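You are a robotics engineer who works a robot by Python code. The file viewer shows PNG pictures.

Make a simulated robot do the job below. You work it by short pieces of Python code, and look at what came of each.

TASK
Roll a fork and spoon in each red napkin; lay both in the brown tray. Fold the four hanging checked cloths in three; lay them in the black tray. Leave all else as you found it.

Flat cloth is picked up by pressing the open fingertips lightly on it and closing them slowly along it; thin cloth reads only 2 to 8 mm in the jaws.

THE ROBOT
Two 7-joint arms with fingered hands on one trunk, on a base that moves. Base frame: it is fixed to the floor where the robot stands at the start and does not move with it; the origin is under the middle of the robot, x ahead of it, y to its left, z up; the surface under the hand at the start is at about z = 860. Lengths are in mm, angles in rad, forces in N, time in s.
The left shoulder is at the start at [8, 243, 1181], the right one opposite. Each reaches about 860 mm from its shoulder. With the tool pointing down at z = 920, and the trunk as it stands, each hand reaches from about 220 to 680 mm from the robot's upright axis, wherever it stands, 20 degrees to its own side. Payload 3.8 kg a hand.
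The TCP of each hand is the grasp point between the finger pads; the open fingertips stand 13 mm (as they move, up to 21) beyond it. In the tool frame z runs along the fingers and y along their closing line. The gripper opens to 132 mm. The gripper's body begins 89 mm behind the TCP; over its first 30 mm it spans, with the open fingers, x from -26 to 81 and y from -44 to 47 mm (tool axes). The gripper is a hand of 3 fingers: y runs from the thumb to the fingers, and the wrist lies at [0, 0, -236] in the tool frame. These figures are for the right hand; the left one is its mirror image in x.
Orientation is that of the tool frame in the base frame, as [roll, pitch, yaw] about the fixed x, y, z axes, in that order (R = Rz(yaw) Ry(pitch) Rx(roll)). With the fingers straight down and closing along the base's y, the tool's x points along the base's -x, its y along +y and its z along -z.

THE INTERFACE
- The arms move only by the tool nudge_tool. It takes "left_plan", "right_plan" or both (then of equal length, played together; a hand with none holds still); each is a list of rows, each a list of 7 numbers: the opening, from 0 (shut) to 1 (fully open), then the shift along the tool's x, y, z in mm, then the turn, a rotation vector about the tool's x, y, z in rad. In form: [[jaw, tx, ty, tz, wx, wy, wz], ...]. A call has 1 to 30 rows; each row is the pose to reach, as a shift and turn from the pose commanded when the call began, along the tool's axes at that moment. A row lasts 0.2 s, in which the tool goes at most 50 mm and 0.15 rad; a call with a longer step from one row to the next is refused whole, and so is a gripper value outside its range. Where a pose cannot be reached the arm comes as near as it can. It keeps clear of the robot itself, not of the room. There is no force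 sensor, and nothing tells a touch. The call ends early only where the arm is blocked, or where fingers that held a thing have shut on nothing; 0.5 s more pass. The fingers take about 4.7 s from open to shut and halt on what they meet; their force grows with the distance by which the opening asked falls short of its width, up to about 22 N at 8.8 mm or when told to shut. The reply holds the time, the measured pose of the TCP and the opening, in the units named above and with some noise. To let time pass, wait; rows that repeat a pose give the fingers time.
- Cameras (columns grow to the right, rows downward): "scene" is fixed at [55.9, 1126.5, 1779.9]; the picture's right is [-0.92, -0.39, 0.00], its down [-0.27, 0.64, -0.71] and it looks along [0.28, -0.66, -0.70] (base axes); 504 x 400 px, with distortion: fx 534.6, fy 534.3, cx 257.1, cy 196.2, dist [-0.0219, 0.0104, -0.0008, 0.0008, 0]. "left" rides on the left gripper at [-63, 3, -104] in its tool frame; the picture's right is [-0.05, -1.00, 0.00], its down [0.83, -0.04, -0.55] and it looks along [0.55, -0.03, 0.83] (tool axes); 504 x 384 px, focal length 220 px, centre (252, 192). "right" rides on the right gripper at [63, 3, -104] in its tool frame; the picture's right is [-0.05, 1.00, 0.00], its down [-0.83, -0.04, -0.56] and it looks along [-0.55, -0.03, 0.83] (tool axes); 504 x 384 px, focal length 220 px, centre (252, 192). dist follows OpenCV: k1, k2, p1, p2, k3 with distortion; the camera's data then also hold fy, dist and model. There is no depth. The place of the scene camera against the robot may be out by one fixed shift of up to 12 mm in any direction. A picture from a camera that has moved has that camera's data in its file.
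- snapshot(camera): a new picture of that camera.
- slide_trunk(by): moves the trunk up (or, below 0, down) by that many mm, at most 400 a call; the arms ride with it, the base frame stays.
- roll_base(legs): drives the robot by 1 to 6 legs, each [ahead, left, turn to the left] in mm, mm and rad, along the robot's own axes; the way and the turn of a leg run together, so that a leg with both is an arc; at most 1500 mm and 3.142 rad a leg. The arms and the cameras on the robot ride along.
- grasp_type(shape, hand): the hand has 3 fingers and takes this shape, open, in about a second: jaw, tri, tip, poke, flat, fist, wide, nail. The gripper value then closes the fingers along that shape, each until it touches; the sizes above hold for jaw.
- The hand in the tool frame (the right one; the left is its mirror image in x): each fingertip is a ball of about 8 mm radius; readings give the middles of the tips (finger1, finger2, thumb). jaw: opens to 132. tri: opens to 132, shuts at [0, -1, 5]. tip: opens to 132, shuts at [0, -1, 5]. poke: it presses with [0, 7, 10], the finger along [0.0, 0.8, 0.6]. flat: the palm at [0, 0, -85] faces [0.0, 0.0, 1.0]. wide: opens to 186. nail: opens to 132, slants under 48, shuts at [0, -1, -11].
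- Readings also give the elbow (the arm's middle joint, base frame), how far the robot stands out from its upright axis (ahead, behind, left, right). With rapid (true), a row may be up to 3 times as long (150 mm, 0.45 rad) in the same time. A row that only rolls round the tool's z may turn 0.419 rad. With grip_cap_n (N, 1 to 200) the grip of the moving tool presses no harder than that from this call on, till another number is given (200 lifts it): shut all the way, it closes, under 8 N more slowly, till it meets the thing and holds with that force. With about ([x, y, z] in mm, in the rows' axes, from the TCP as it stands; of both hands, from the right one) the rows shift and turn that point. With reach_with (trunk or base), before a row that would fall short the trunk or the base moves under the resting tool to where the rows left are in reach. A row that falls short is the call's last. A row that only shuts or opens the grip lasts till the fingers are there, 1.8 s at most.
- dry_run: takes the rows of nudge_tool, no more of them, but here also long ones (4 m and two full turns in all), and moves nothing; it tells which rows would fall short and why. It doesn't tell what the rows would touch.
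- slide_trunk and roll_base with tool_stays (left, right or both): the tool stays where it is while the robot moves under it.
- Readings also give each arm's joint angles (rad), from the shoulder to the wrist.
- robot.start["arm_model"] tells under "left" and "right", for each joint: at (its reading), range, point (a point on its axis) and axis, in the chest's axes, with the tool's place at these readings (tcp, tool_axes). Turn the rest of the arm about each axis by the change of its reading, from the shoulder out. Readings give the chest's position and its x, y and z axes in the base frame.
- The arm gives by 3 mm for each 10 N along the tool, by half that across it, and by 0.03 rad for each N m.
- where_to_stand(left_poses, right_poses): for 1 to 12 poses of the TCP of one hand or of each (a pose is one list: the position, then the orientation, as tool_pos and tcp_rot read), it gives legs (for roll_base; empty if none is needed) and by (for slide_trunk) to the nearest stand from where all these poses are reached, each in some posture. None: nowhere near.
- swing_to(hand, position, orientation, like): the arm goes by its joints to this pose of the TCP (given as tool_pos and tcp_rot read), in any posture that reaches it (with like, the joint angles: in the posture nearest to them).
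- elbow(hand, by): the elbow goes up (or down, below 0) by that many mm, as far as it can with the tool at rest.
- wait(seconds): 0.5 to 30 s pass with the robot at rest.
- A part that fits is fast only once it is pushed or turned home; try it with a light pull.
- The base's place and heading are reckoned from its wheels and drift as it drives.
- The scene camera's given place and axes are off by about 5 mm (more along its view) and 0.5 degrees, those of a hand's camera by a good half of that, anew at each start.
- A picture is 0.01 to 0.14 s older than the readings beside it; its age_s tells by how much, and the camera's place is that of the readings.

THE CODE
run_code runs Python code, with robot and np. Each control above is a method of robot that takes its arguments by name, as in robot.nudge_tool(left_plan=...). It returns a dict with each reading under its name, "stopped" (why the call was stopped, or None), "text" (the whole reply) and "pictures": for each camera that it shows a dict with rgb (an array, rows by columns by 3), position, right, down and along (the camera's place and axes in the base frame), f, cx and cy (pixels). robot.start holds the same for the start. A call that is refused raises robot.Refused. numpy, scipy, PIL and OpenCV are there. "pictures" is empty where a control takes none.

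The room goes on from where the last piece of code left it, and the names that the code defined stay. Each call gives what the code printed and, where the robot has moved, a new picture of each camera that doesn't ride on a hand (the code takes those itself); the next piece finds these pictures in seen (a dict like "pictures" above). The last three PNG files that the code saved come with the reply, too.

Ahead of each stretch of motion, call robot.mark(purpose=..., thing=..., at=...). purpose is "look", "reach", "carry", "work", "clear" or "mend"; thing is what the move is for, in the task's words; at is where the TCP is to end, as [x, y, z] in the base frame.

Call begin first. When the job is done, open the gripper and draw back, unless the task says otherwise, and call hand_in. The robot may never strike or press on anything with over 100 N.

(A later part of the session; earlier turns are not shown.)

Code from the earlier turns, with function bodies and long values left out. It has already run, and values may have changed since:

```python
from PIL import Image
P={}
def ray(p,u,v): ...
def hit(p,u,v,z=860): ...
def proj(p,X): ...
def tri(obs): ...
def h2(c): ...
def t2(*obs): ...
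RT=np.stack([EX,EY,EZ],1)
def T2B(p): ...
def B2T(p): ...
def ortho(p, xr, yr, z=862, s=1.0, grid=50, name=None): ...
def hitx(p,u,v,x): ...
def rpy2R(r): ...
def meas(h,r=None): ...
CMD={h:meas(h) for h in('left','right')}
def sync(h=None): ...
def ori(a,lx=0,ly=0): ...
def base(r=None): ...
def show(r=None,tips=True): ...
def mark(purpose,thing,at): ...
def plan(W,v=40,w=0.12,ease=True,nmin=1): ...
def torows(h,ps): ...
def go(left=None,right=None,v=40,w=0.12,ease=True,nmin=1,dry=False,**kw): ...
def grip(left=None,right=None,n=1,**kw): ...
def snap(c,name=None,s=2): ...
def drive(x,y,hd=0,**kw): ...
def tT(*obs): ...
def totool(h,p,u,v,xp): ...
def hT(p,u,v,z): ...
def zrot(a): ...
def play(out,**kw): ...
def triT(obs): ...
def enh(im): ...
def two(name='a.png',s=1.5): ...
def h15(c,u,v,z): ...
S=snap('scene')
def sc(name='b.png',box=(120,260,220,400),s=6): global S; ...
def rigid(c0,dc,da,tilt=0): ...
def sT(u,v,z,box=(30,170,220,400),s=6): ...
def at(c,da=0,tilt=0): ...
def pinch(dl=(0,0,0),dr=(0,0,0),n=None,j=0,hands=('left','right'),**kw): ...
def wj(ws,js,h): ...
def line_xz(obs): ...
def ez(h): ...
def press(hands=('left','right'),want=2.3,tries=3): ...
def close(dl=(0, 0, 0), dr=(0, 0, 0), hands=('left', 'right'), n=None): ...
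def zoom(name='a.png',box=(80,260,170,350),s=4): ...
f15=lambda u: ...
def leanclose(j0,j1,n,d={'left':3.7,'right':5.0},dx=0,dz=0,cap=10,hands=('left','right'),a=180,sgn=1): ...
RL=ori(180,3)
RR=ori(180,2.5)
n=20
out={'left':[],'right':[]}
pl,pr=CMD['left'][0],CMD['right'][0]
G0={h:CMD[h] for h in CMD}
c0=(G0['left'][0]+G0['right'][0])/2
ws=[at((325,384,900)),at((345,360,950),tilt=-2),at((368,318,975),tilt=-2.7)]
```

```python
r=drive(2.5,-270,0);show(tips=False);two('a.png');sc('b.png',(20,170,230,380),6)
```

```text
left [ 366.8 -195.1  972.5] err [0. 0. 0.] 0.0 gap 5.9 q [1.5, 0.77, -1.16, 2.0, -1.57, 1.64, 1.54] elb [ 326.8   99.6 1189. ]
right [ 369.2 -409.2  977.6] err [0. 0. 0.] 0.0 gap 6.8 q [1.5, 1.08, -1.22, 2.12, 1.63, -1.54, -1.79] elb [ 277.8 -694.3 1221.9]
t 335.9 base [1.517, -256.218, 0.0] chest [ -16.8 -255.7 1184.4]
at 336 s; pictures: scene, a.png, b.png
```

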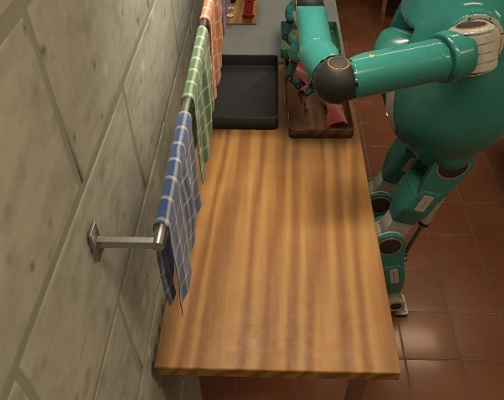

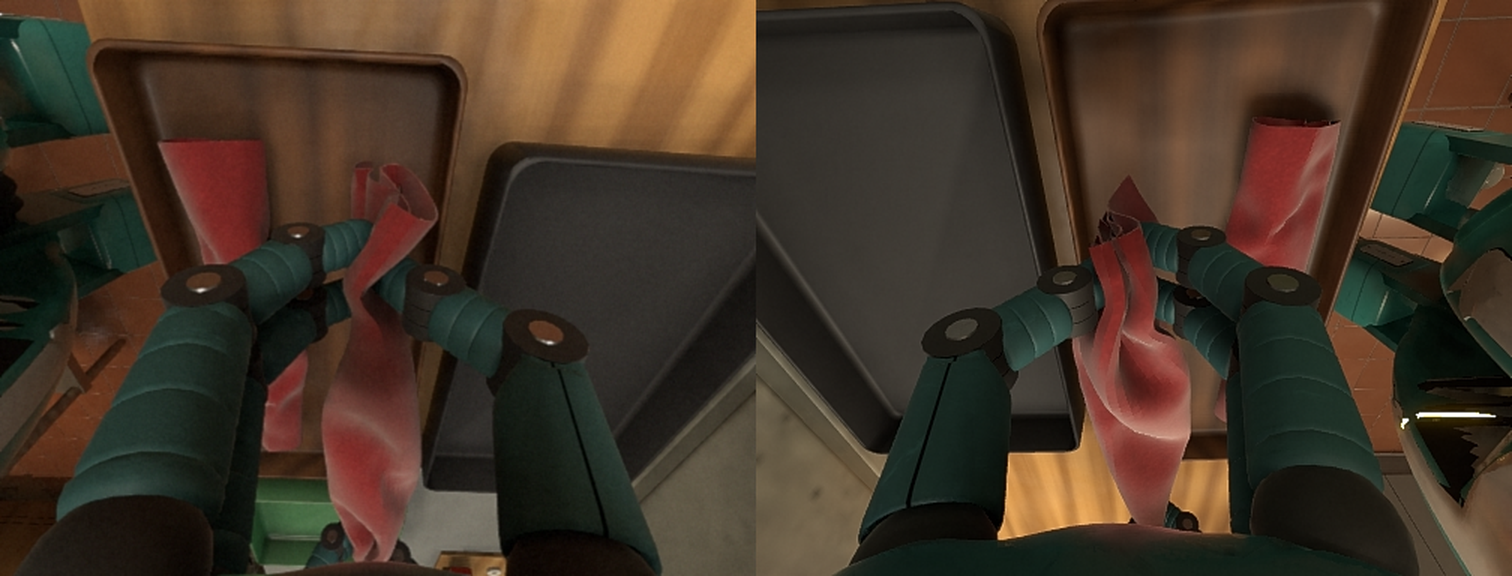

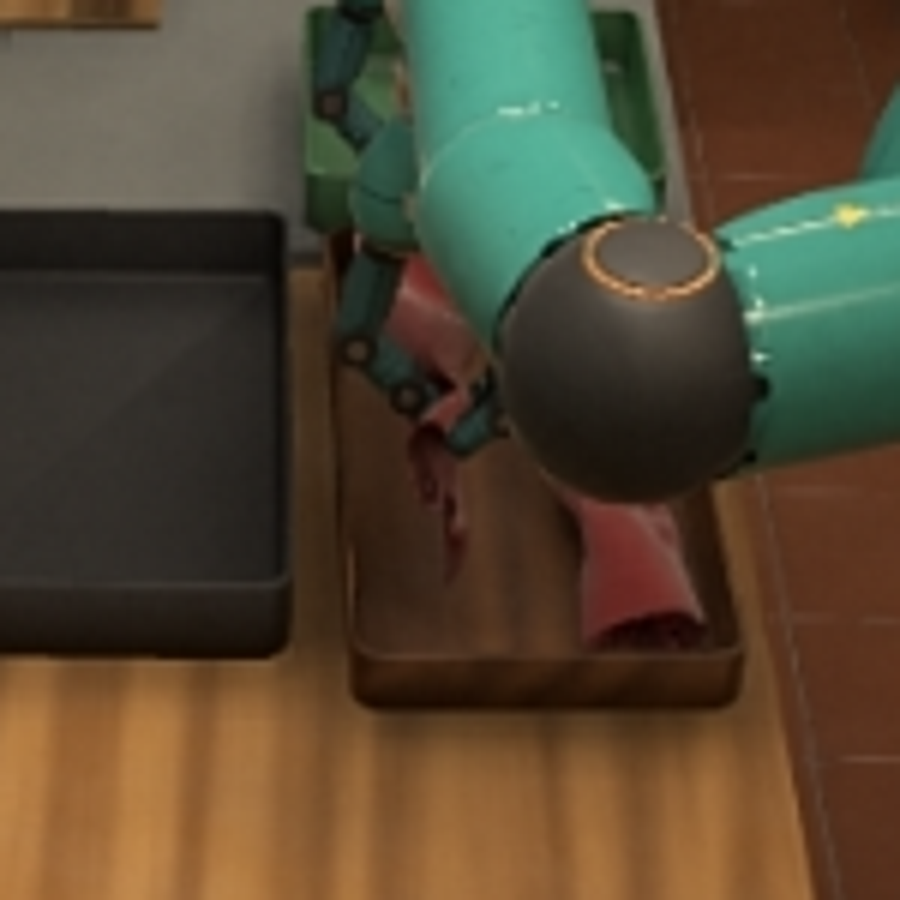

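```python
for c,u,v,z in [('left',88,42,892),('left',468,60,892),('left',452,180,892),('left',445,75,892),('right',1040,5,892),('right',1060,180,892),('right',1052,100,892),('right',1252,120,875),('right',1340,122,875),('right',1228,245,870),('left',160,141,875),('left',264,141,875),('left',270,230,870),('left',302,400,870),('left',300,455,892),('right',1210,457,892),('left',500,143,902),('right',985,10,902)]: print(c,u,v,h15(c,u,v,z))
print(triT([(P['left'],f15(357),f15(163)),(S,230+448/6,20+585/6)]))
print(B2T(hit(S,230+352/6,20+650/6,892)),B2T(hit(S,230+742/6,20+655/6,892)),B2T(hit(S,230+585/6,20+650/6,868)))
```

```text
left 88 42 [ 232.8 -131.   892. ]
left 468 60 [ 403.9 -127.3  892. ]
left 452 180 [ 406.5 -181.4  892. ]
left 445 75 [ 394.4 -133.7  892. ]
right 1040 5 [ 409.  -496.3  892. ]
right 1060 180 [ 412.9 -420.4  892. ]
right 1052 100 [ 410.3 -459.9  892. ]
right 1252 120 [ 303.7 -444.3  875. ]
right 1340 122 [ 254.1 -441.2  875. ]
right 1228 245 [ 306.9 -364.4  870. ]
left 160 141 [ 242.3 -174.4  875. ]
left 264 141 [ 300.8 -170.8  875. ]
left 270 230 [ 296.1 -227.3  870. ]
left 302 400 [ 305.7 -403.   870. ]
left 300 455 [ 304.1 -460.1  892. ]
right 1210 457 [ 304.2 -130.3  892. ]
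left 500 143 [ 424.3 -159.7  902. ]
right 985 10 [ 430.3 -494.4  902. ]
(array([ 360. , -172.3,  907.4]), [5.0, 5.0])
[ 408.7 -142.6  892. ] [ 232.  -143.7  892. ] [ 298.6 -177.2  868. ]
at 336 s; pictures: none, as the robot has not moved
```

```python
G0={h:CMD[h] for h in CMD};c0=(G0['left'][0]+G0['right'][0])/2;print(c0)
mark('carry','rolled napkin',(337,-318,889))
ws=[at((380,-318,936),da=-.3),at((362,-318,908),da=-.3,tilt=4),at((341,-318,891),da=-.3,tilt=13),at((337,-318,889),da=-.3,tilt=23)]
go(left=wj(ws,[0]*4,'left'),right=wj(ws,[0]*4,'right'),v=[16,10,10,8],w=.07)
show(tips=False);two('a.png');sc('b.png',(20,170,230,380),6)
```

```text
[ 368.  -302.2  975. ]
left [ 335.9 -211.3  889.3] err [ 0.5 -0.4  2.4] 0.6 gap 5.8 q [1.34, 0.62, -1.23, 1.7, -1.42, 1.64, 1.34] elb [ 328.3   70.  1121.9]
right [ 339.7 -425.1  893.3] err [1.1 0.  2.2] 0.6 gap 6.8 q [1.32, 0.97, -1.3, 1.85, 1.79, -1.58, -2.01] elb [ 285.7 -682.3 1160.9]
t 339.5 base [1.48, -256.311, 0.0] chest [ -16.8 -256.3 1184.4]
at 340 s; pictures: scene, a.png, b.png
```

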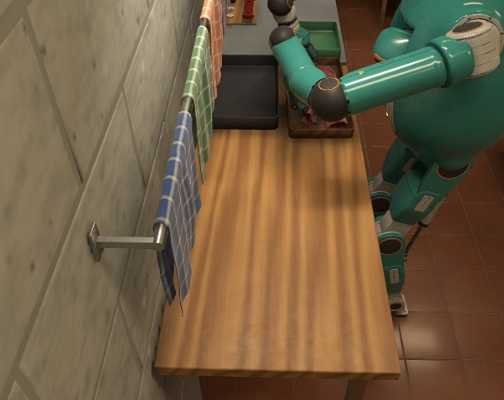

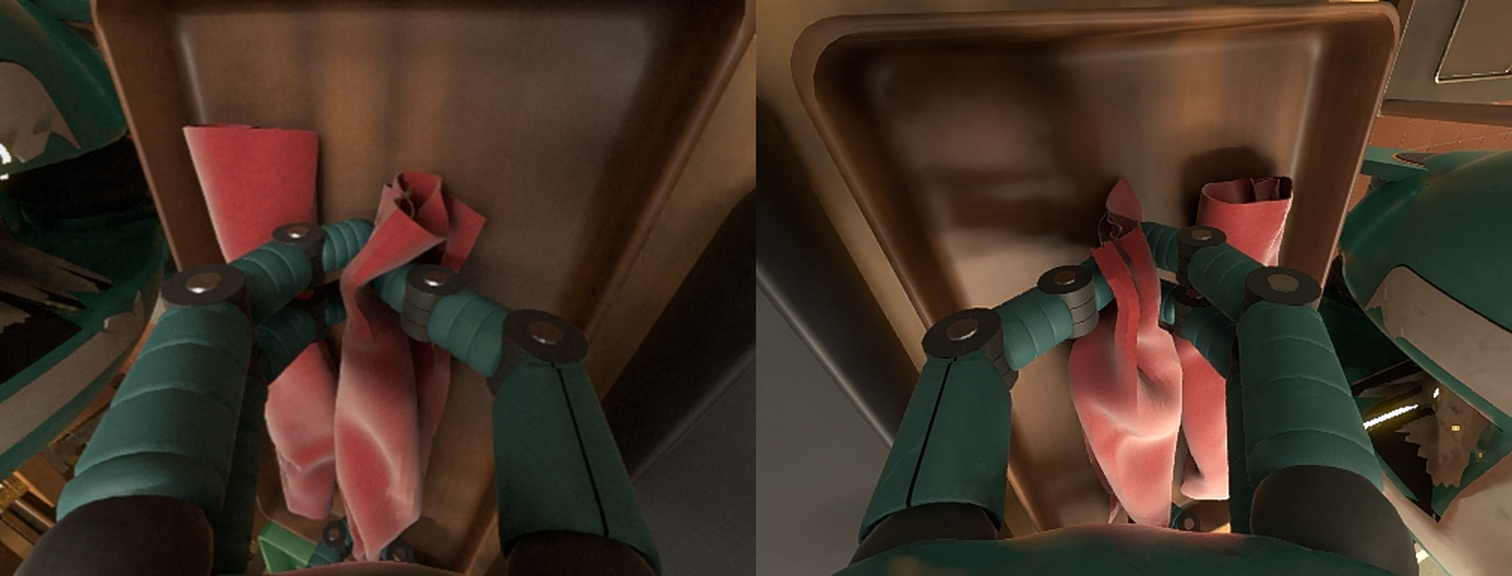

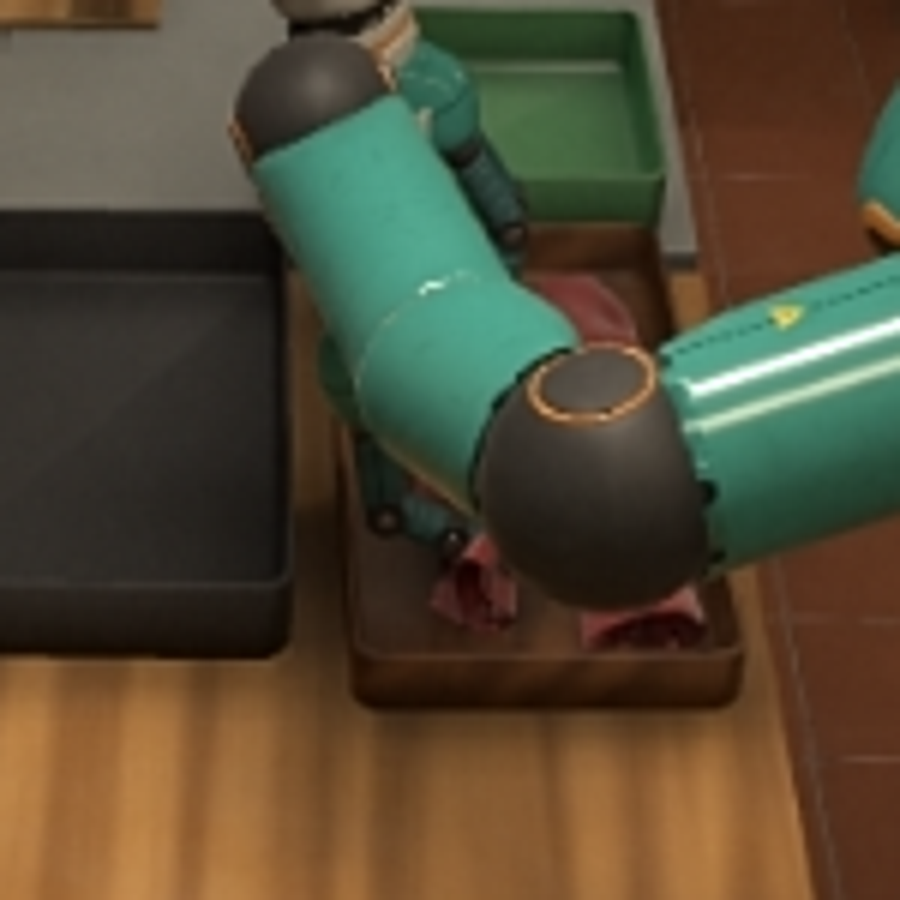

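```python
mark('clear','rolled napkin',(365,-318,975))
seq=[((337,890),23,.08),((337,891),23,.12),((337,892.5),23,.16),((337,894.5),23,.2),((338,897),23,.24),((340,901),22,.28),((343,907),21,.32),((348,916),19,.35),((353,929),15,.37),((357,946),10,.38),((359,964),5,.38),((360,976),2,.38)]
out={'left':[],'right':[]}
for (x,z),t,j in seq:
    w=at((x,-318,z),da=-.3,tilt=t)
    for h in out: out[h].append((w[h][0],w[h][1],j))
r=play(out);show(tips=False);two('a.png');sc('b.png',(20,170,230,380),6)
```

```text
left [ 359.  -211.1  975.6] err [-0.2 -0.1  2.1] 0.3 gap 47.9 q [1.51, 0.72, -1.16, 1.97, -1.54, 1.65, 1.56] elb [ 332.8   84.3 1189.9]
right [ 360.2 -425.5  980. ] err [-0.5 -0.4  1.5] 0.5 gap 47.9 q [1.48, 1.13, -1.2, 2.15, 1.67, -1.55, -1.81] elb [ 267.4 -707.4 1223. ]
t 343.0 base [1.48, -256.311, 0.0] chest [ -16.8 -256.3 1184.3]
at 343 s; pictures: scene, a.png, b.png
```

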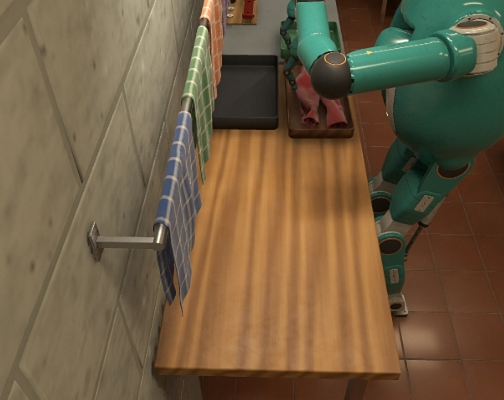

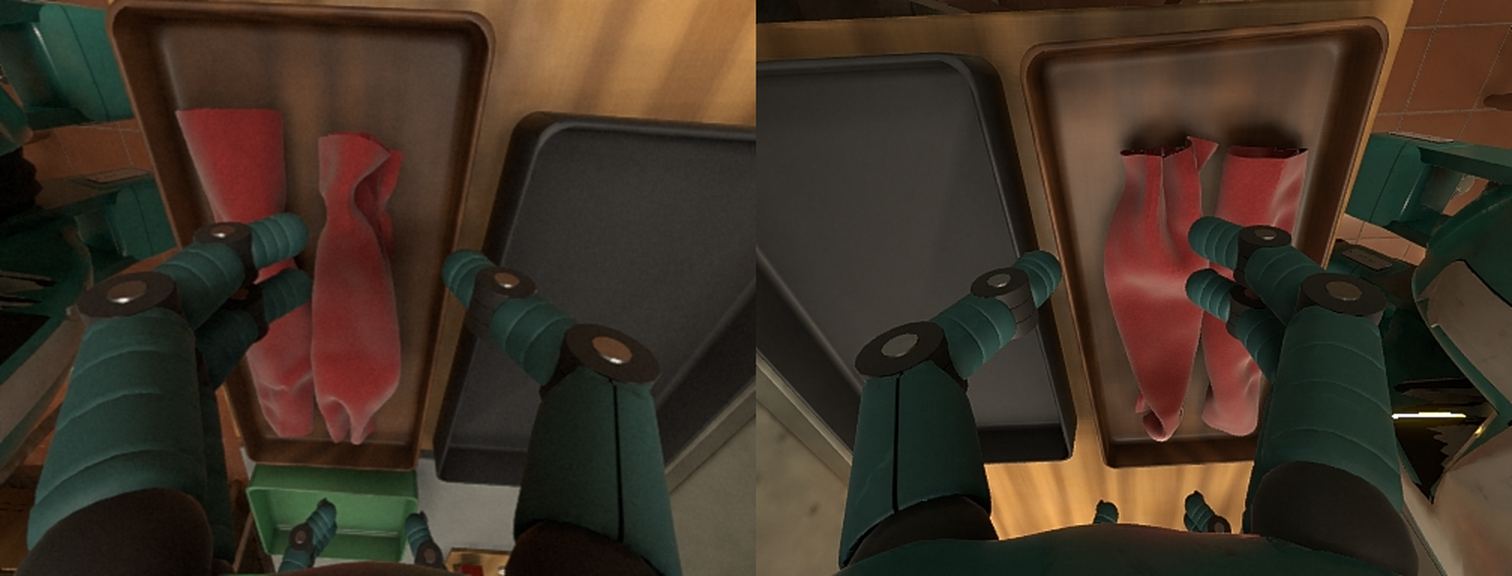

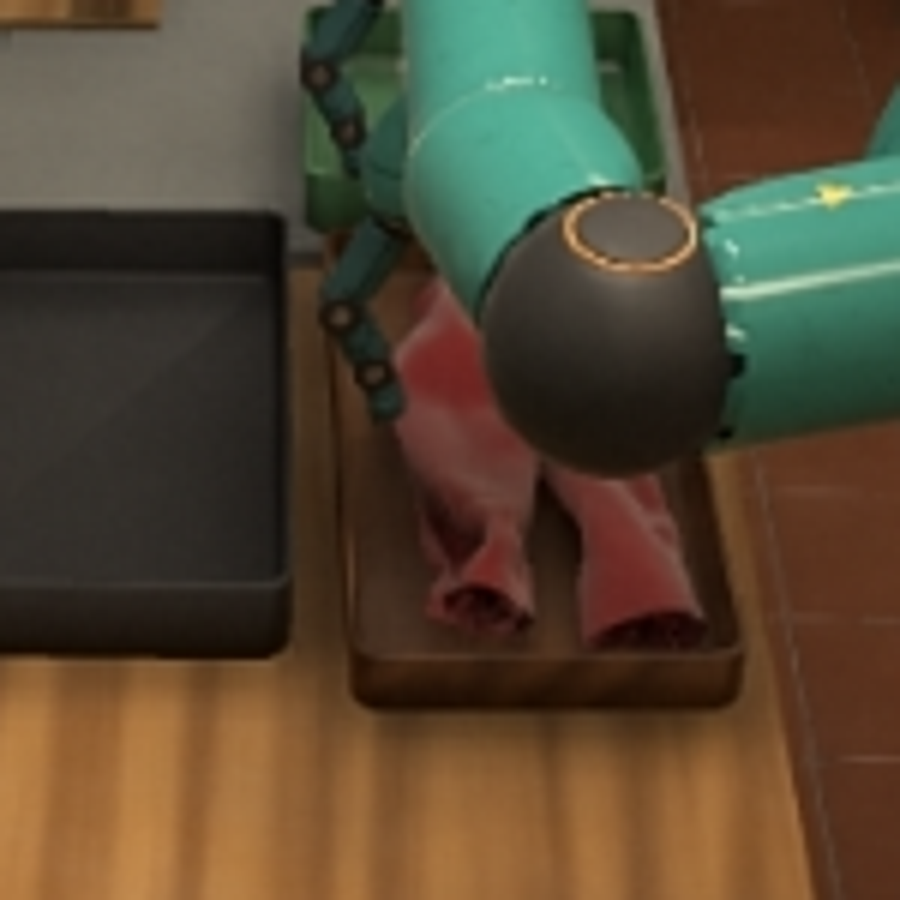

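```python
sync()
def fw(th,ly=0): return ori(180,-th,ly)
r=go(left=[((400,-235,1150),fw(20),.4),((455,-255,1310),fw(40),.4),((540,-255,1365),fw(40),.4),((590,-255,1295),fw(40),.4)],right=[((400,-432,1150),fw(20),.4),((455,-439,1310),fw(40),.4),((540,-439,1365),fw(40),.4),((590,-439,1295),fw(40),.4)],dry=True)
sc('b.png',(0,330,140,240),3)
am=robot.start['arm_model']['left'];print([ (j.get('range') if isinstance(j,dict) else j) for j in (am['joints'] if 'joints' in am else am)])
```

```text
15 rows; every row is in reach
left fingertips at the last pose, as now bent (base frame): [[619.0, -19.0, 1269.0], [629.0, -41.0, 1269.0], [672.0, -11.0, 1312.0]]
right fingertips at the last pose, as now bent (base frame): [[696.0, -211.0, 1268.0], [688.0, -188.0, 1269.0], [739.0, -181.0, 1313.0]]
['at', 'range', 'point', 'axis', 'slides', 'tcp', 'tool_axes']
at 343 s; pictures: scene, b.png
```

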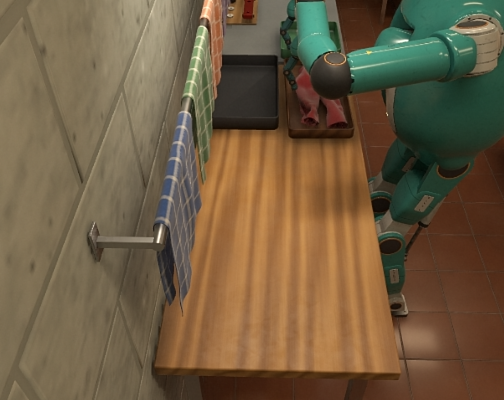

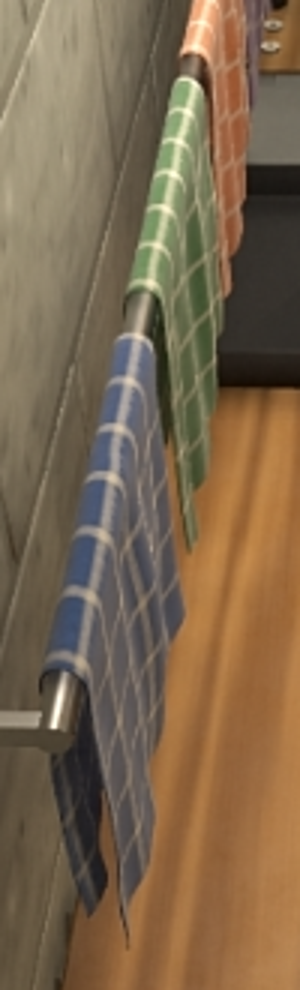

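```python
print(am['range'])
mark('reach','purple checked cloth',(590,-347,1295))
go(left=[((385,-228,1120),fw(15),.38),((450,-255,1300),fw(42),.38)],right=[((385,-430,1120),fw(15),.38),((450,-439,1300),fw(42),.38)],v=45)
show(tips=False);two('a.png')
```

```text
[[-1.15192, 2.96706], [-0.40143, 2.56563], [-2.56563, 2.56563], [0.03491, 2.51327], [-2.86234, 2.86234], [-2.00713, 2.00713], [-3.00197, 3.00197]]
left [ 452.6 -255.  1299. ] err [ 2.6 -0.  -1. ] 0.3 gap 47.9 q [2.23, 0.77, -1.18, 1.75, -1.64, 1.71, 1.47] elb [ 275.2   33.7 1406. ]
right [ 453.6 -438.3 1299.3] err [ 3.6  0.7 -0.7] 0.2 gap 47.9 q [1.97, 1.25, -0.94, 2.0, 1.54, -1.73, -1.95] elb [ 223.7 -700.9 1350.8]
t 346.0 base [1.48, -256.311, 0.0] chest [ -17.3 -256.4 1184.9]
at 346 s; pictures: scene, a.png
```

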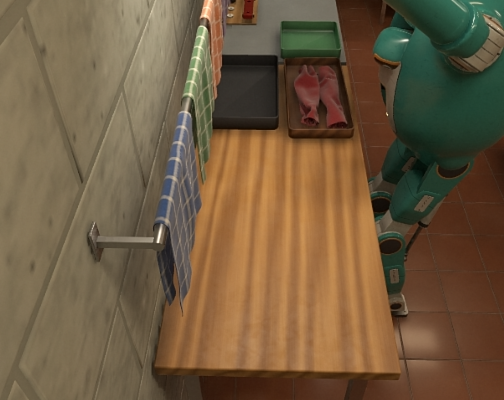

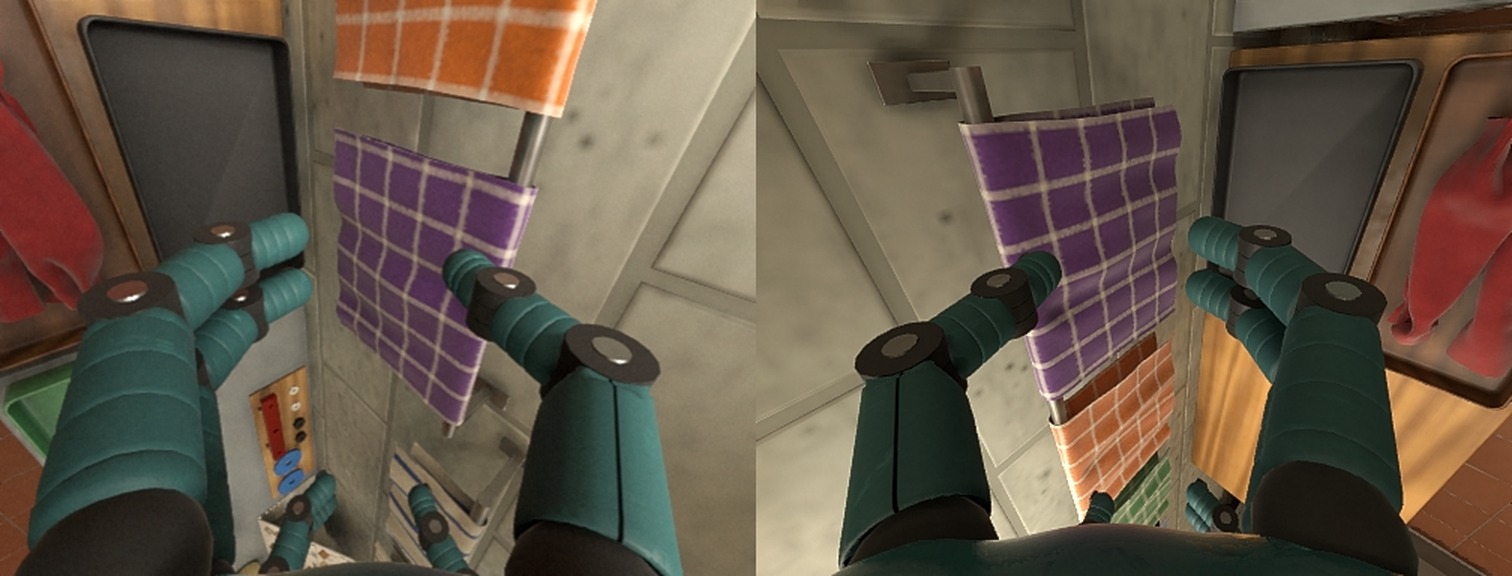

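```python
def upr(c,box,s=4,g=.75):
    im=P[c]['rgb'][box[0]:box[1],box[2]:box[3]].astype(float);im=np.clip(255*(im/255)**g,0,255).astype(np.uint8)
    return np.array(Image.fromarray(im).resize((im.shape[1]*s,im.shape[0]*s),Image.BICUBIC))
Image.fromarray(upr('left',(40,300,200,400))).save('a.png');Image.fromarray(upr('right',(30,300,110,310))).save('b.png')
PL0,PR0=P['left'],P['right']
```

```text
at 346 s; pictures: a.png, b.png
```

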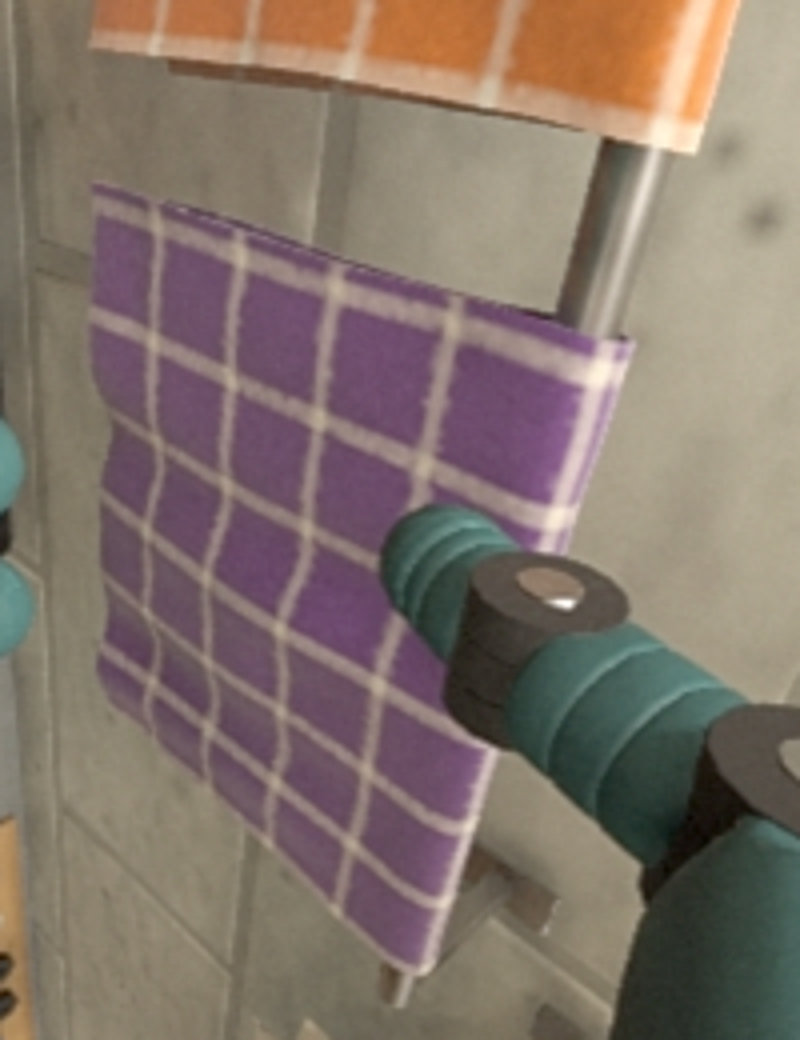

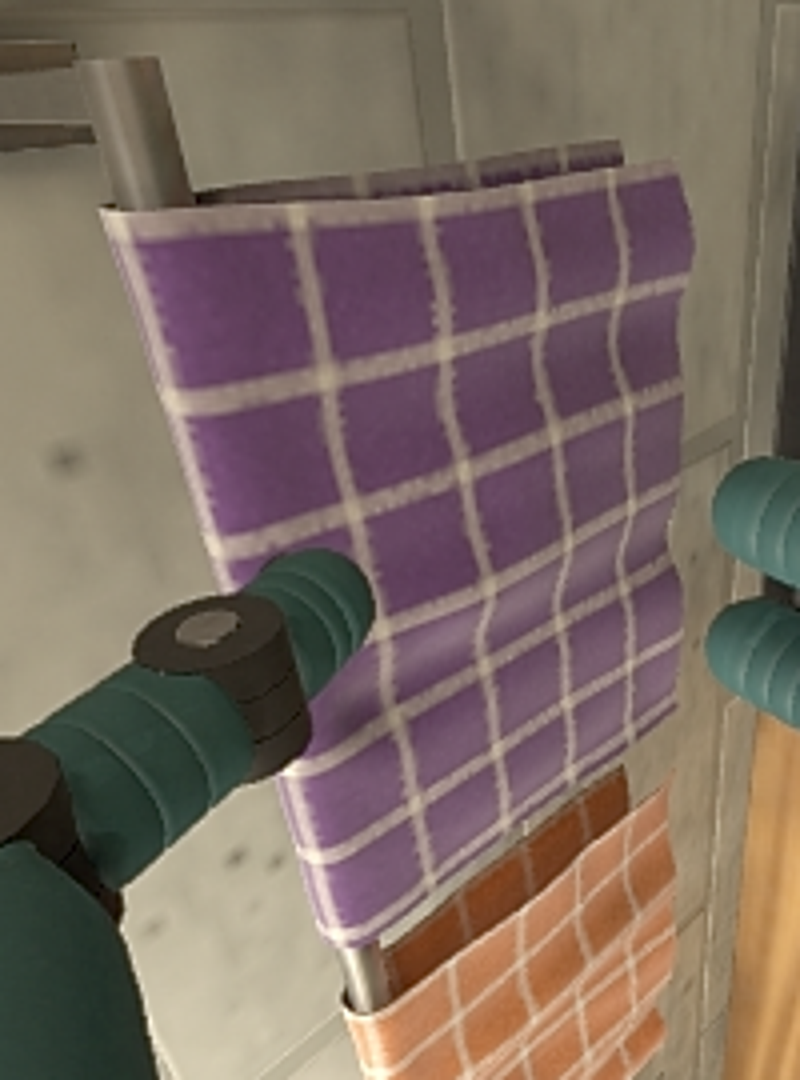

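```python
L=lambda u,v:(PL0,200+(u+.5)/4-.5,40+(v+.5)/4-.5);Rr=lambda u,v:(PR0,110+(u+.5)/4-.5,30+(v+.5)/4-.5)
for n,a,b in [('v1h1',(452,318),(430,885)),('v2h1',(425,468),(416,803)),('v2h2',(320,418),(497,748)),('v2h4',(153,350),(630,665)),('v6h1',(352,848),(327,382)),('v6h2',(275,785),(445,353)),('v5h1',(368,765),(356,515)),('v6h0',(440,905),(175,402)),('v2h0',(555,520),(312,857)),('v1h0',(597,375),(333,935)),('botL',(95,183),(676,712)),('botR',(105,695),(678,162)),('railend',(393,1003),(118,58))]:
    print(n,triT([L(*a),Rr(*b)]))
def rayT(p,u,v):
    d=ray(p,u,v)
    if isinstance(d,tuple): d=d[1]
    return B2T(np.array(p['position'])),RT.T@np.array(d)
def atx(p,u,v,x):
    o,d=rayT(p,u,v);return o+d*(x-o[0])/d[0]
for nm,q in [('L lo',L(603,140)),('L lo',L(557,315)),('L up',L(668,150)),('L up',L(618,335)),('R up',Rr(78,60)),('R up',Rr(113,205)),('R lo',Rr(160,58)),('R lo',Rr(195,203))]:
    o,d=rayT(*q);print(nm,o,np.degrees(np.arctan2(d[2],d[0])).round(2),atx(*q,593))
for x in(600,605,610): print(atx(*L(165,203),x),atx(*Rr(620,141),x),atx(*L(168,70),x))
print(atx(*L(90,47),583),atx(*L(697,152),593),atx(*L(633,343),593),atx(*Rr(102,208),593))
```

```text
v1h1 (array([ 578.4, -251. , 1251.4]), [1.2, 1.2])
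v2h1 (array([ 578.7, -291.6, 1251.2]), [0.4, 0.4])
v2h2 (array([ 579.3, -290. , 1211.9]), [0.5, 0.5])
v2h4 (array([ 575.5, -288.3, 1137.4]), [0.8, 0.8])
v6h1 (array([ 574.8, -438.1, 1255.2]), [0.5, 0.5])
v6h2 (array([ 574.7, -436.1, 1216.7]), [0.8, 0.8])
v5h1 (array([ 577.6, -400.7, 1253. ]), [0.3, 0.3])
v6h0 (array([ 581.7, -441.5, 1290.1]), [0.9, 0.9])
v2h0 (array([ 583.7, -293.5, 1289.1]), [1.0, 1.0])
v1h0 (array([ 583.6, -255.9, 1289.3]), [1.5, 1.5])
botL (array([ 577.5, -240.3, 1101.3]), [0.3, 0.3])
botR (array([ 582.5, -470.7, 1097.9]), [1.9, 1.9])
railend (array([ 580.4, -505.5, 1283. ]), [0.0, 0.0])
L lo [ 380.1 -193.7 1373.5] -25.98 [ 593.  -209.9 1269.8]
L lo [ 380.1 -193.7 1373.5] -25.97 [ 593.  -247.9 1269.8]
L up [ 380.1 -193.7 1373.5] -22.69 [ 593.  -210.2 1284.5]
L up [ 380.1 -193.7 1373.5] -22.38 [ 593.  -248.8 1285.9]
R up [ 383.1 -500.8 1375.2] -23.21 [ 593.  -505.7 1285.2]
R up [ 383.1 -500.8 1375.2] -22.82 [ 593.  -480.4 1286.9]
R lo [ 383.1 -500.8 1375.2] -26.98 [ 593.  -505.5 1268.3]
R lo [ 383.1 -500.8 1375.2] -26.89 [ 593.  -478.6 1268.8]
[ 600.  -246.5 1111.7] [ 600.  -477.7 1110.1] [ 600.  -206.1 1111.7]
[ 605.  -247.7 1105.8] [ 605.  -477.2 1104. ] [ 605.  -206.4 1105.8]
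[ 610.  -248.9 1099.8] [ 610.  -476.6 1097.9] [ 610.  -206.6 1099.8]
[ 583.  -201.1 1091.8] [ 593.  -209.9 1290.5] [ 593.  -249.6 1289.8] [ 593.  -480.1 1289.3]
at 346 s; pictures: none, as the robot has not moved
```

```python
sync();TH0=40;RF=fw(TH0);zt=RF[:,2];C=np.array([586.5,0,1280.5])
yl,yr=-272,-456
mark('reach','purple checked cloth',(583,-364,1284))
go(left=[(C-42*zt+[0,yl,0],RF,.32)],right=[(C-42*zt+[0,yr,0],RF,.32)],v=35)
show();two('a.png')
```

```text
left [ 559.1 -272.3 1312.7] err [-0.4 -0.3  0. ] 0.2 gap 41.2 q [2.2, 0.6, -1.23, 1.25, -1.72, 1.61, 1.12] elb [ 293.5  -16.2 1389. ]
   tips [[-10.8, 29.3, 4.9], [11.5, 28.5, 6.0], [0.5, -30.2, 4.2]]
right [ 558.9 -455.8 1313.3] err [-0.6  0.2  0.6] 0.0 gap 41.9 q [1.94, 1.1, -1.0, 1.57, 1.42, -1.66, -2.26] elb [ 258.2 -667.3 1342.9]
   tips [[12.2, 28.6, 6.0], [-12.1, 29.8, 4.9], [0.2, -29.9, 4.7]]
t 347.4 base [1.48, -256.311, 0.0] chest [ -17.8 -256.3 1185. ]
at 347 s; pictures: scene, a.png
```

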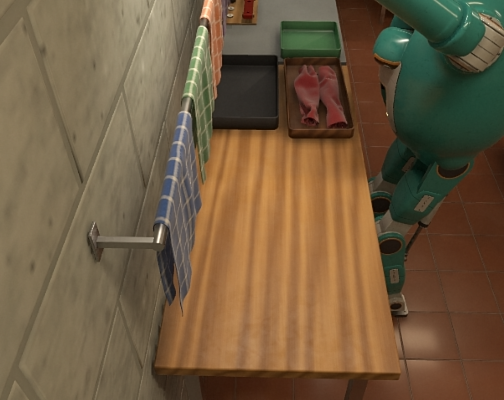

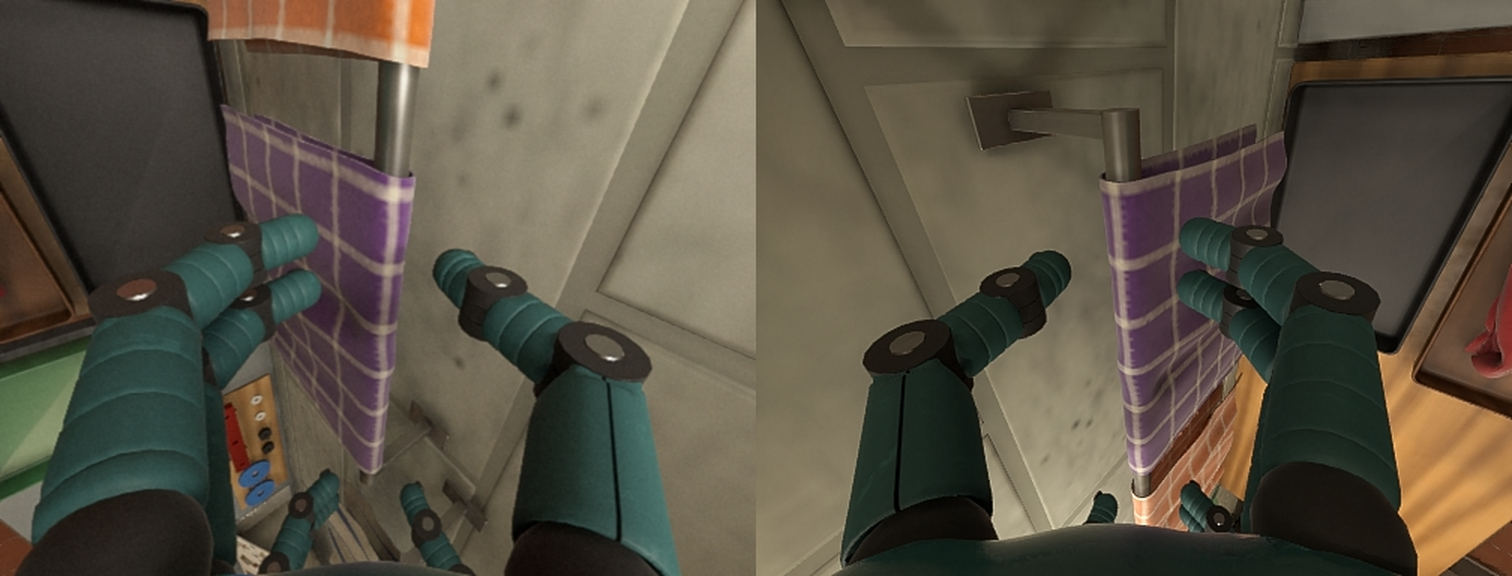

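```python
def p15(c,u,v): return (P[c],f15(u)-(504 if c=='right' else 0),f15(v))
def ang(q):
    o,d=rayT(*q);return o,np.arctan2(d[2],d[0])
def railfit(pairs):
    A=[];b=[];rr=[]
    for q1,q2 in pairs:
        o,a1=ang(q1);_,a2=ang(q2);a=(a1+a2)/2;n=np.array([-np.sin(a),np.cos(a)]);A.append(n);b.append(n@o[[0,2]]);rr.append((o,abs(a1-a2)))
    c=np.linalg.lstsq(np.array(A),np.array(b),rcond=None)[0]
    return c,[round(np.linalg.norm(c-o[[0,2]])*w,1) for o,w in rr]
print(railfit([(L(603,140),L(668,150)),(L(557,315),L(618,335)),(p15('left',379,70),p15('left',419,70)),(p15('left',374,160),p15('left',408,168))]))
print(railfit([(Rr(78,60),Rr(160,58)),(Rr(113,205),Rr(195,203)),(p15('right',1103,140),p15('right',1140,140)),(p15('right',1106,172),p15('right',1141,172))]))
print(atx(*p15('left',385,180),580),atx(*p15('right',1125,183),580))
print(triT([L(597,375),p15('left',391,193)]),triT([Rr(175,402),p15('right',1121,266)]))
for q in [('left',222,105),('left',255,116),('right',1283,131),('right',1256,124)]: print(q,atx(*p15(*q),578),atx(*p15(*q),598))
print(triT([L(165,203),p15('left',255,116)]),triT([Rr(620,141),p15('right',1256,124)]),triT([Rr(678,162),p15('right',1283,131)]),triT([L(95,183),p15('left',222,105)]))
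```

```text
(array([ 595. , 1276.7]), [np.float64(13.5), np.float64(14.8), np.float64(15.5), np.float64(15.4)])
(array([ 597.4, 1275.4]), [np.float64(15.6), np.float64(16.8), np.float64(16.2), np.float64(16.1)])
[ 580.  -247.3 1289.5] [ 580.  -480.5 1293.9]
(array([ 586.9, -255.9, 1286.2]), [1.2, 1.2]) (array([ 590.9, -437.9, 1288.1]), [1.4, 1.4])
('left', 222, 105) [ 578.  -237.2 1115. ] [ 598.  -243.4 1052.9]
('left', 255, 116) [ 578.  -237.7 1171.3] [ 598. -244. 1122.]
('right', 1283, 131) [ 578.  -475.  1125.8] [ 598.  -465.1 1065.1]
('right', 1256, 124) [ 578.  -486.2 1176.2] [ 598.  -478.9 1127. ]
(array([ 603.9, -246.7, 1107.2]), [0.8, 0.8]) (array([ 608.9, -475.8, 1099.7]), [1.0, 1.0]) (array([ 589.1, -469.8, 1092. ]), [0.2, 0.2]) (array([ 586.1, -241.1, 1089.2]), [1.3, 1.3])
at 347 s; pictures: none, as the robot has not moved
```

```python
CR={'left':np.array([594.5,yl,1277]),'right':np.array([596.5,yr,1275.8])}
def railpinch(CR,RF,j0=.32,hands=('left','right')):
    out={}
    for h in hands:
        R=RF[h] if isinstance(RF,dict) else RF
        z=R[:,2];p=CR[h]-5*z;o=[]
        for s,j in [(0,.27),(0,.23),(0,.19),(0.3,.15),(1,.11),(3,.07),(6,.03),(8.5,0),(11,0),(13,0),(15,0),(17,0),(19,0),(21,0),(24,0)]:
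            o.append((p-s*z,R,j))
        out[h]=o
    return play(out,grip_cap_n=200)
go(left=[(CR['left']-22*zt,RF,.32),(CR['left']-5*zt,RF,.32)],right=[(CR['right']-22*zt,RF,.32),(CR['right']-5*zt,RF,.32)],v=12)
two('b.png')
mark('work','purple checked cloth',(577,-364,1299))
r=railpinch(CR,RF);show();two('a.png')
```

```text
left [ 575.5 -273.2 1298.2] err [-0.4 -1.2 -1. ] 0.3 gap 6.7 q [2.18, 0.58, -1.24, 1.21, -1.74, 1.58, 1.1] elb [ 300.   -20.9 1378.9]
   tips [[-12.2, 7.2, 2.4], [12.2, 7.0, 2.9], [0.1, -5.8, 1.4]]
right [ 576.7 -456.  1298.6] err [-1.2  0.   0.6] 0.1 gap 6.8 q [1.93, 1.09, -1.04, 1.54, 1.4, -1.6, -2.27] elb [ 263.9 -664.  1338. ]
   tips [[12.7, 9.9, 3.3], [-12.3, 10.2, 4.3], [0.2, -1.1, -0.7]]
t 354.2 base [1.48, -256.311, 0.0] chest [ -17.7 -256.3 1184.4]
at 354 s; pictures: scene, b.png, a.png
```

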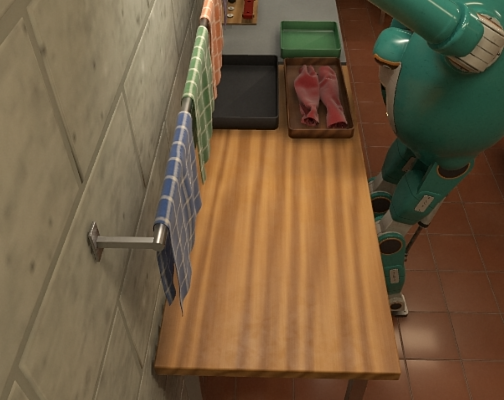

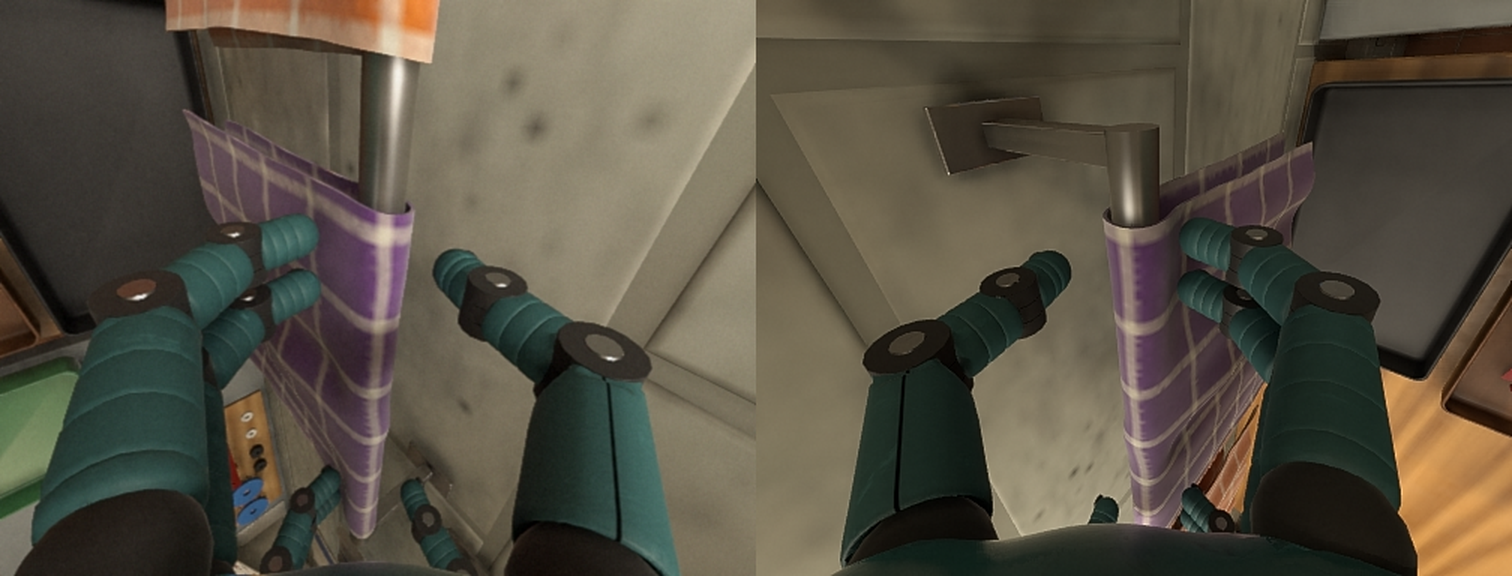

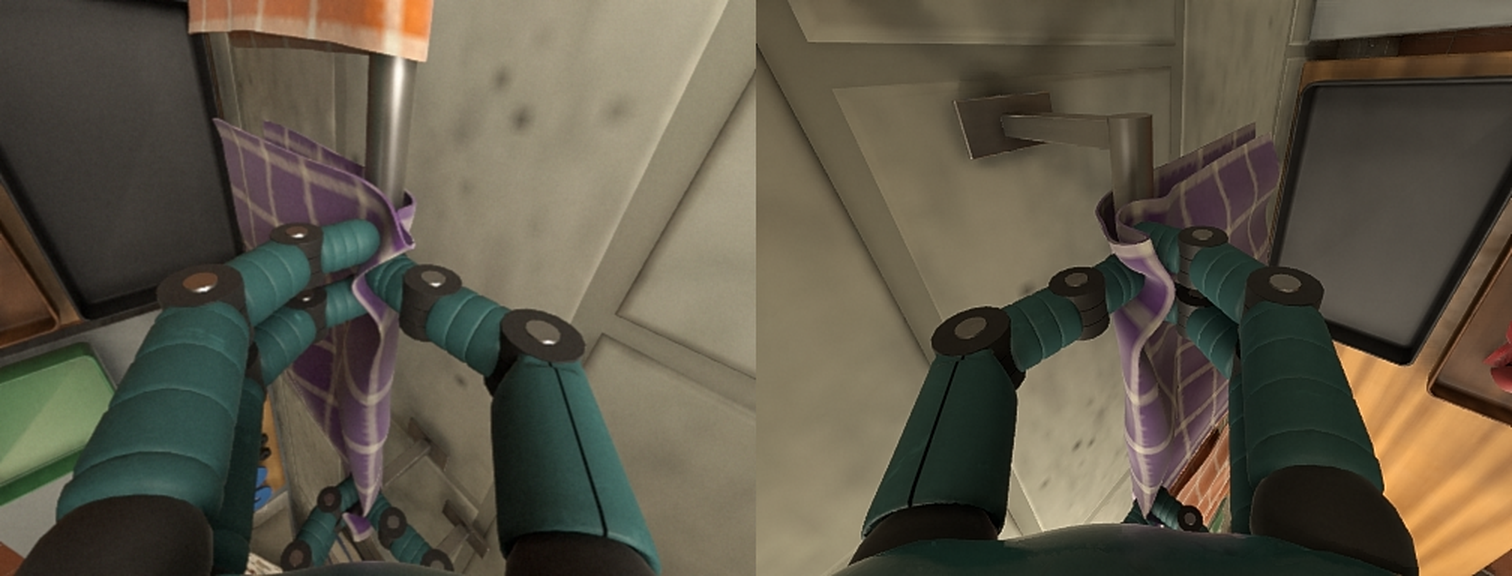

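```python
mark('work','purple checked cloth',(553,-364,1248))
pth=[(561,1290),(552,1270),(553,1250)]
go(left=[((x,yl,z),RF,0) for x,z in pth],right=[((x+2,yr,z-1),RF,0) for x,z in pth],v=10)
show(tips=False);two('a.png')
```

```text
left [ 552.4 -273.  1249.9] err [-0.6 -1.  -0.1] 0.4 gap 6.1 q [2.11, 0.64, -1.26, 1.45, -1.77, 1.56, 1.27] elb [ 307.6    4.  1364. ]
right [ 554.7 -455.5 1249.1] err [-0.3  0.5  0.1] 0.2 gap 6.3 q [1.83, 1.17, -1.04, 1.76, 1.38, -1.56, -2.15] elb [ 255.  -689.6 1317. ]
t 356.3 base [1.48, -256.311, 0.0] chest [ -16.8 -256.3 1184.4]
at 356 s; pictures: scene, a.png
```

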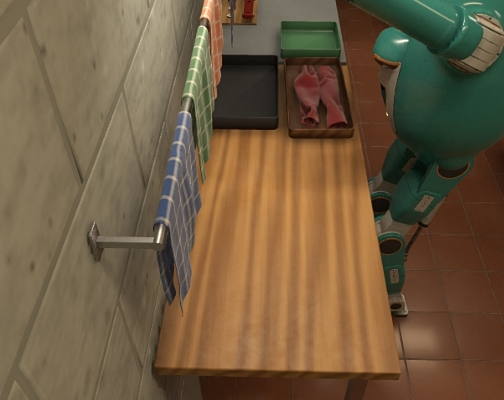

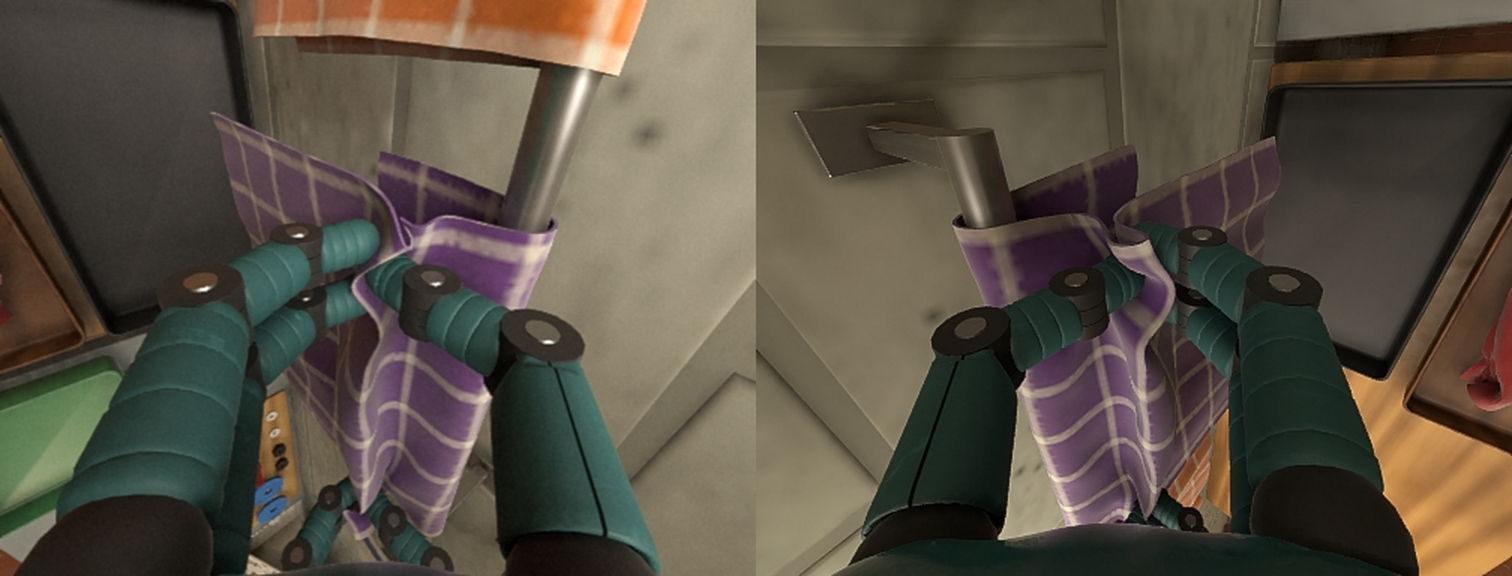

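```python
for x in (600,605,610): print(atx(*p15('left',380,151),x),atx(*p15('right',1134,145),x))
print(atx(*p15('left',211,112),556),atx(*p15('right',1275,136),556))
print(railfit([(p15('left',541,70),p15('left',598,73)),(p15('left',503,215),p15('left',550,215)),(L(603,140),L(668,150))]))
```

```text
[ 600.  -246.2 1191.7] [ 600.  -486.4 1194.8]
[ 605.  -247.7 1185.9] [ 605. -485. 1189.]
[ 610.  -249.3 1180.1] [ 610.  -483.6 1183.1]
[ 556.  -240.3 1074.4] [ 556.  -482.5 1126.6]
(array([ 476.7, 1329.9]), [np.float64(0.9), np.float64(0.9), np.float64(6.1)])
at 356 s; pictures: none, as the robot has not moved
```

```python
go(left=[((556,yl,1268),RF,0)],right=[((558,yr,1267),RF,0)],v=7)
show(tips=False);two('a.png')
```

```text
left [ 555.4 -273.4 1267.8] err [-0.6 -1.4 -0.2] 0.3 gap 6.1 q [2.14, 0.63, -1.25, 1.39, -1.75, 1.58, 1.23] elb [ 304.2   -2.2 1370. ]
right [ 557.9 -455.8 1267.3] err [-0.1  0.2  0.3] 0.1 gap 6.3 q [1.87, 1.15, -1.03, 1.7, 1.39, -1.59, -2.18] elb [ 257.1 -684.  1324.1]
t 358.5 base [1.48, -256.311, 0.0] chest [ -16.8 -256.3 1184.4]
at 359 s; pictures: scene, a.png
```

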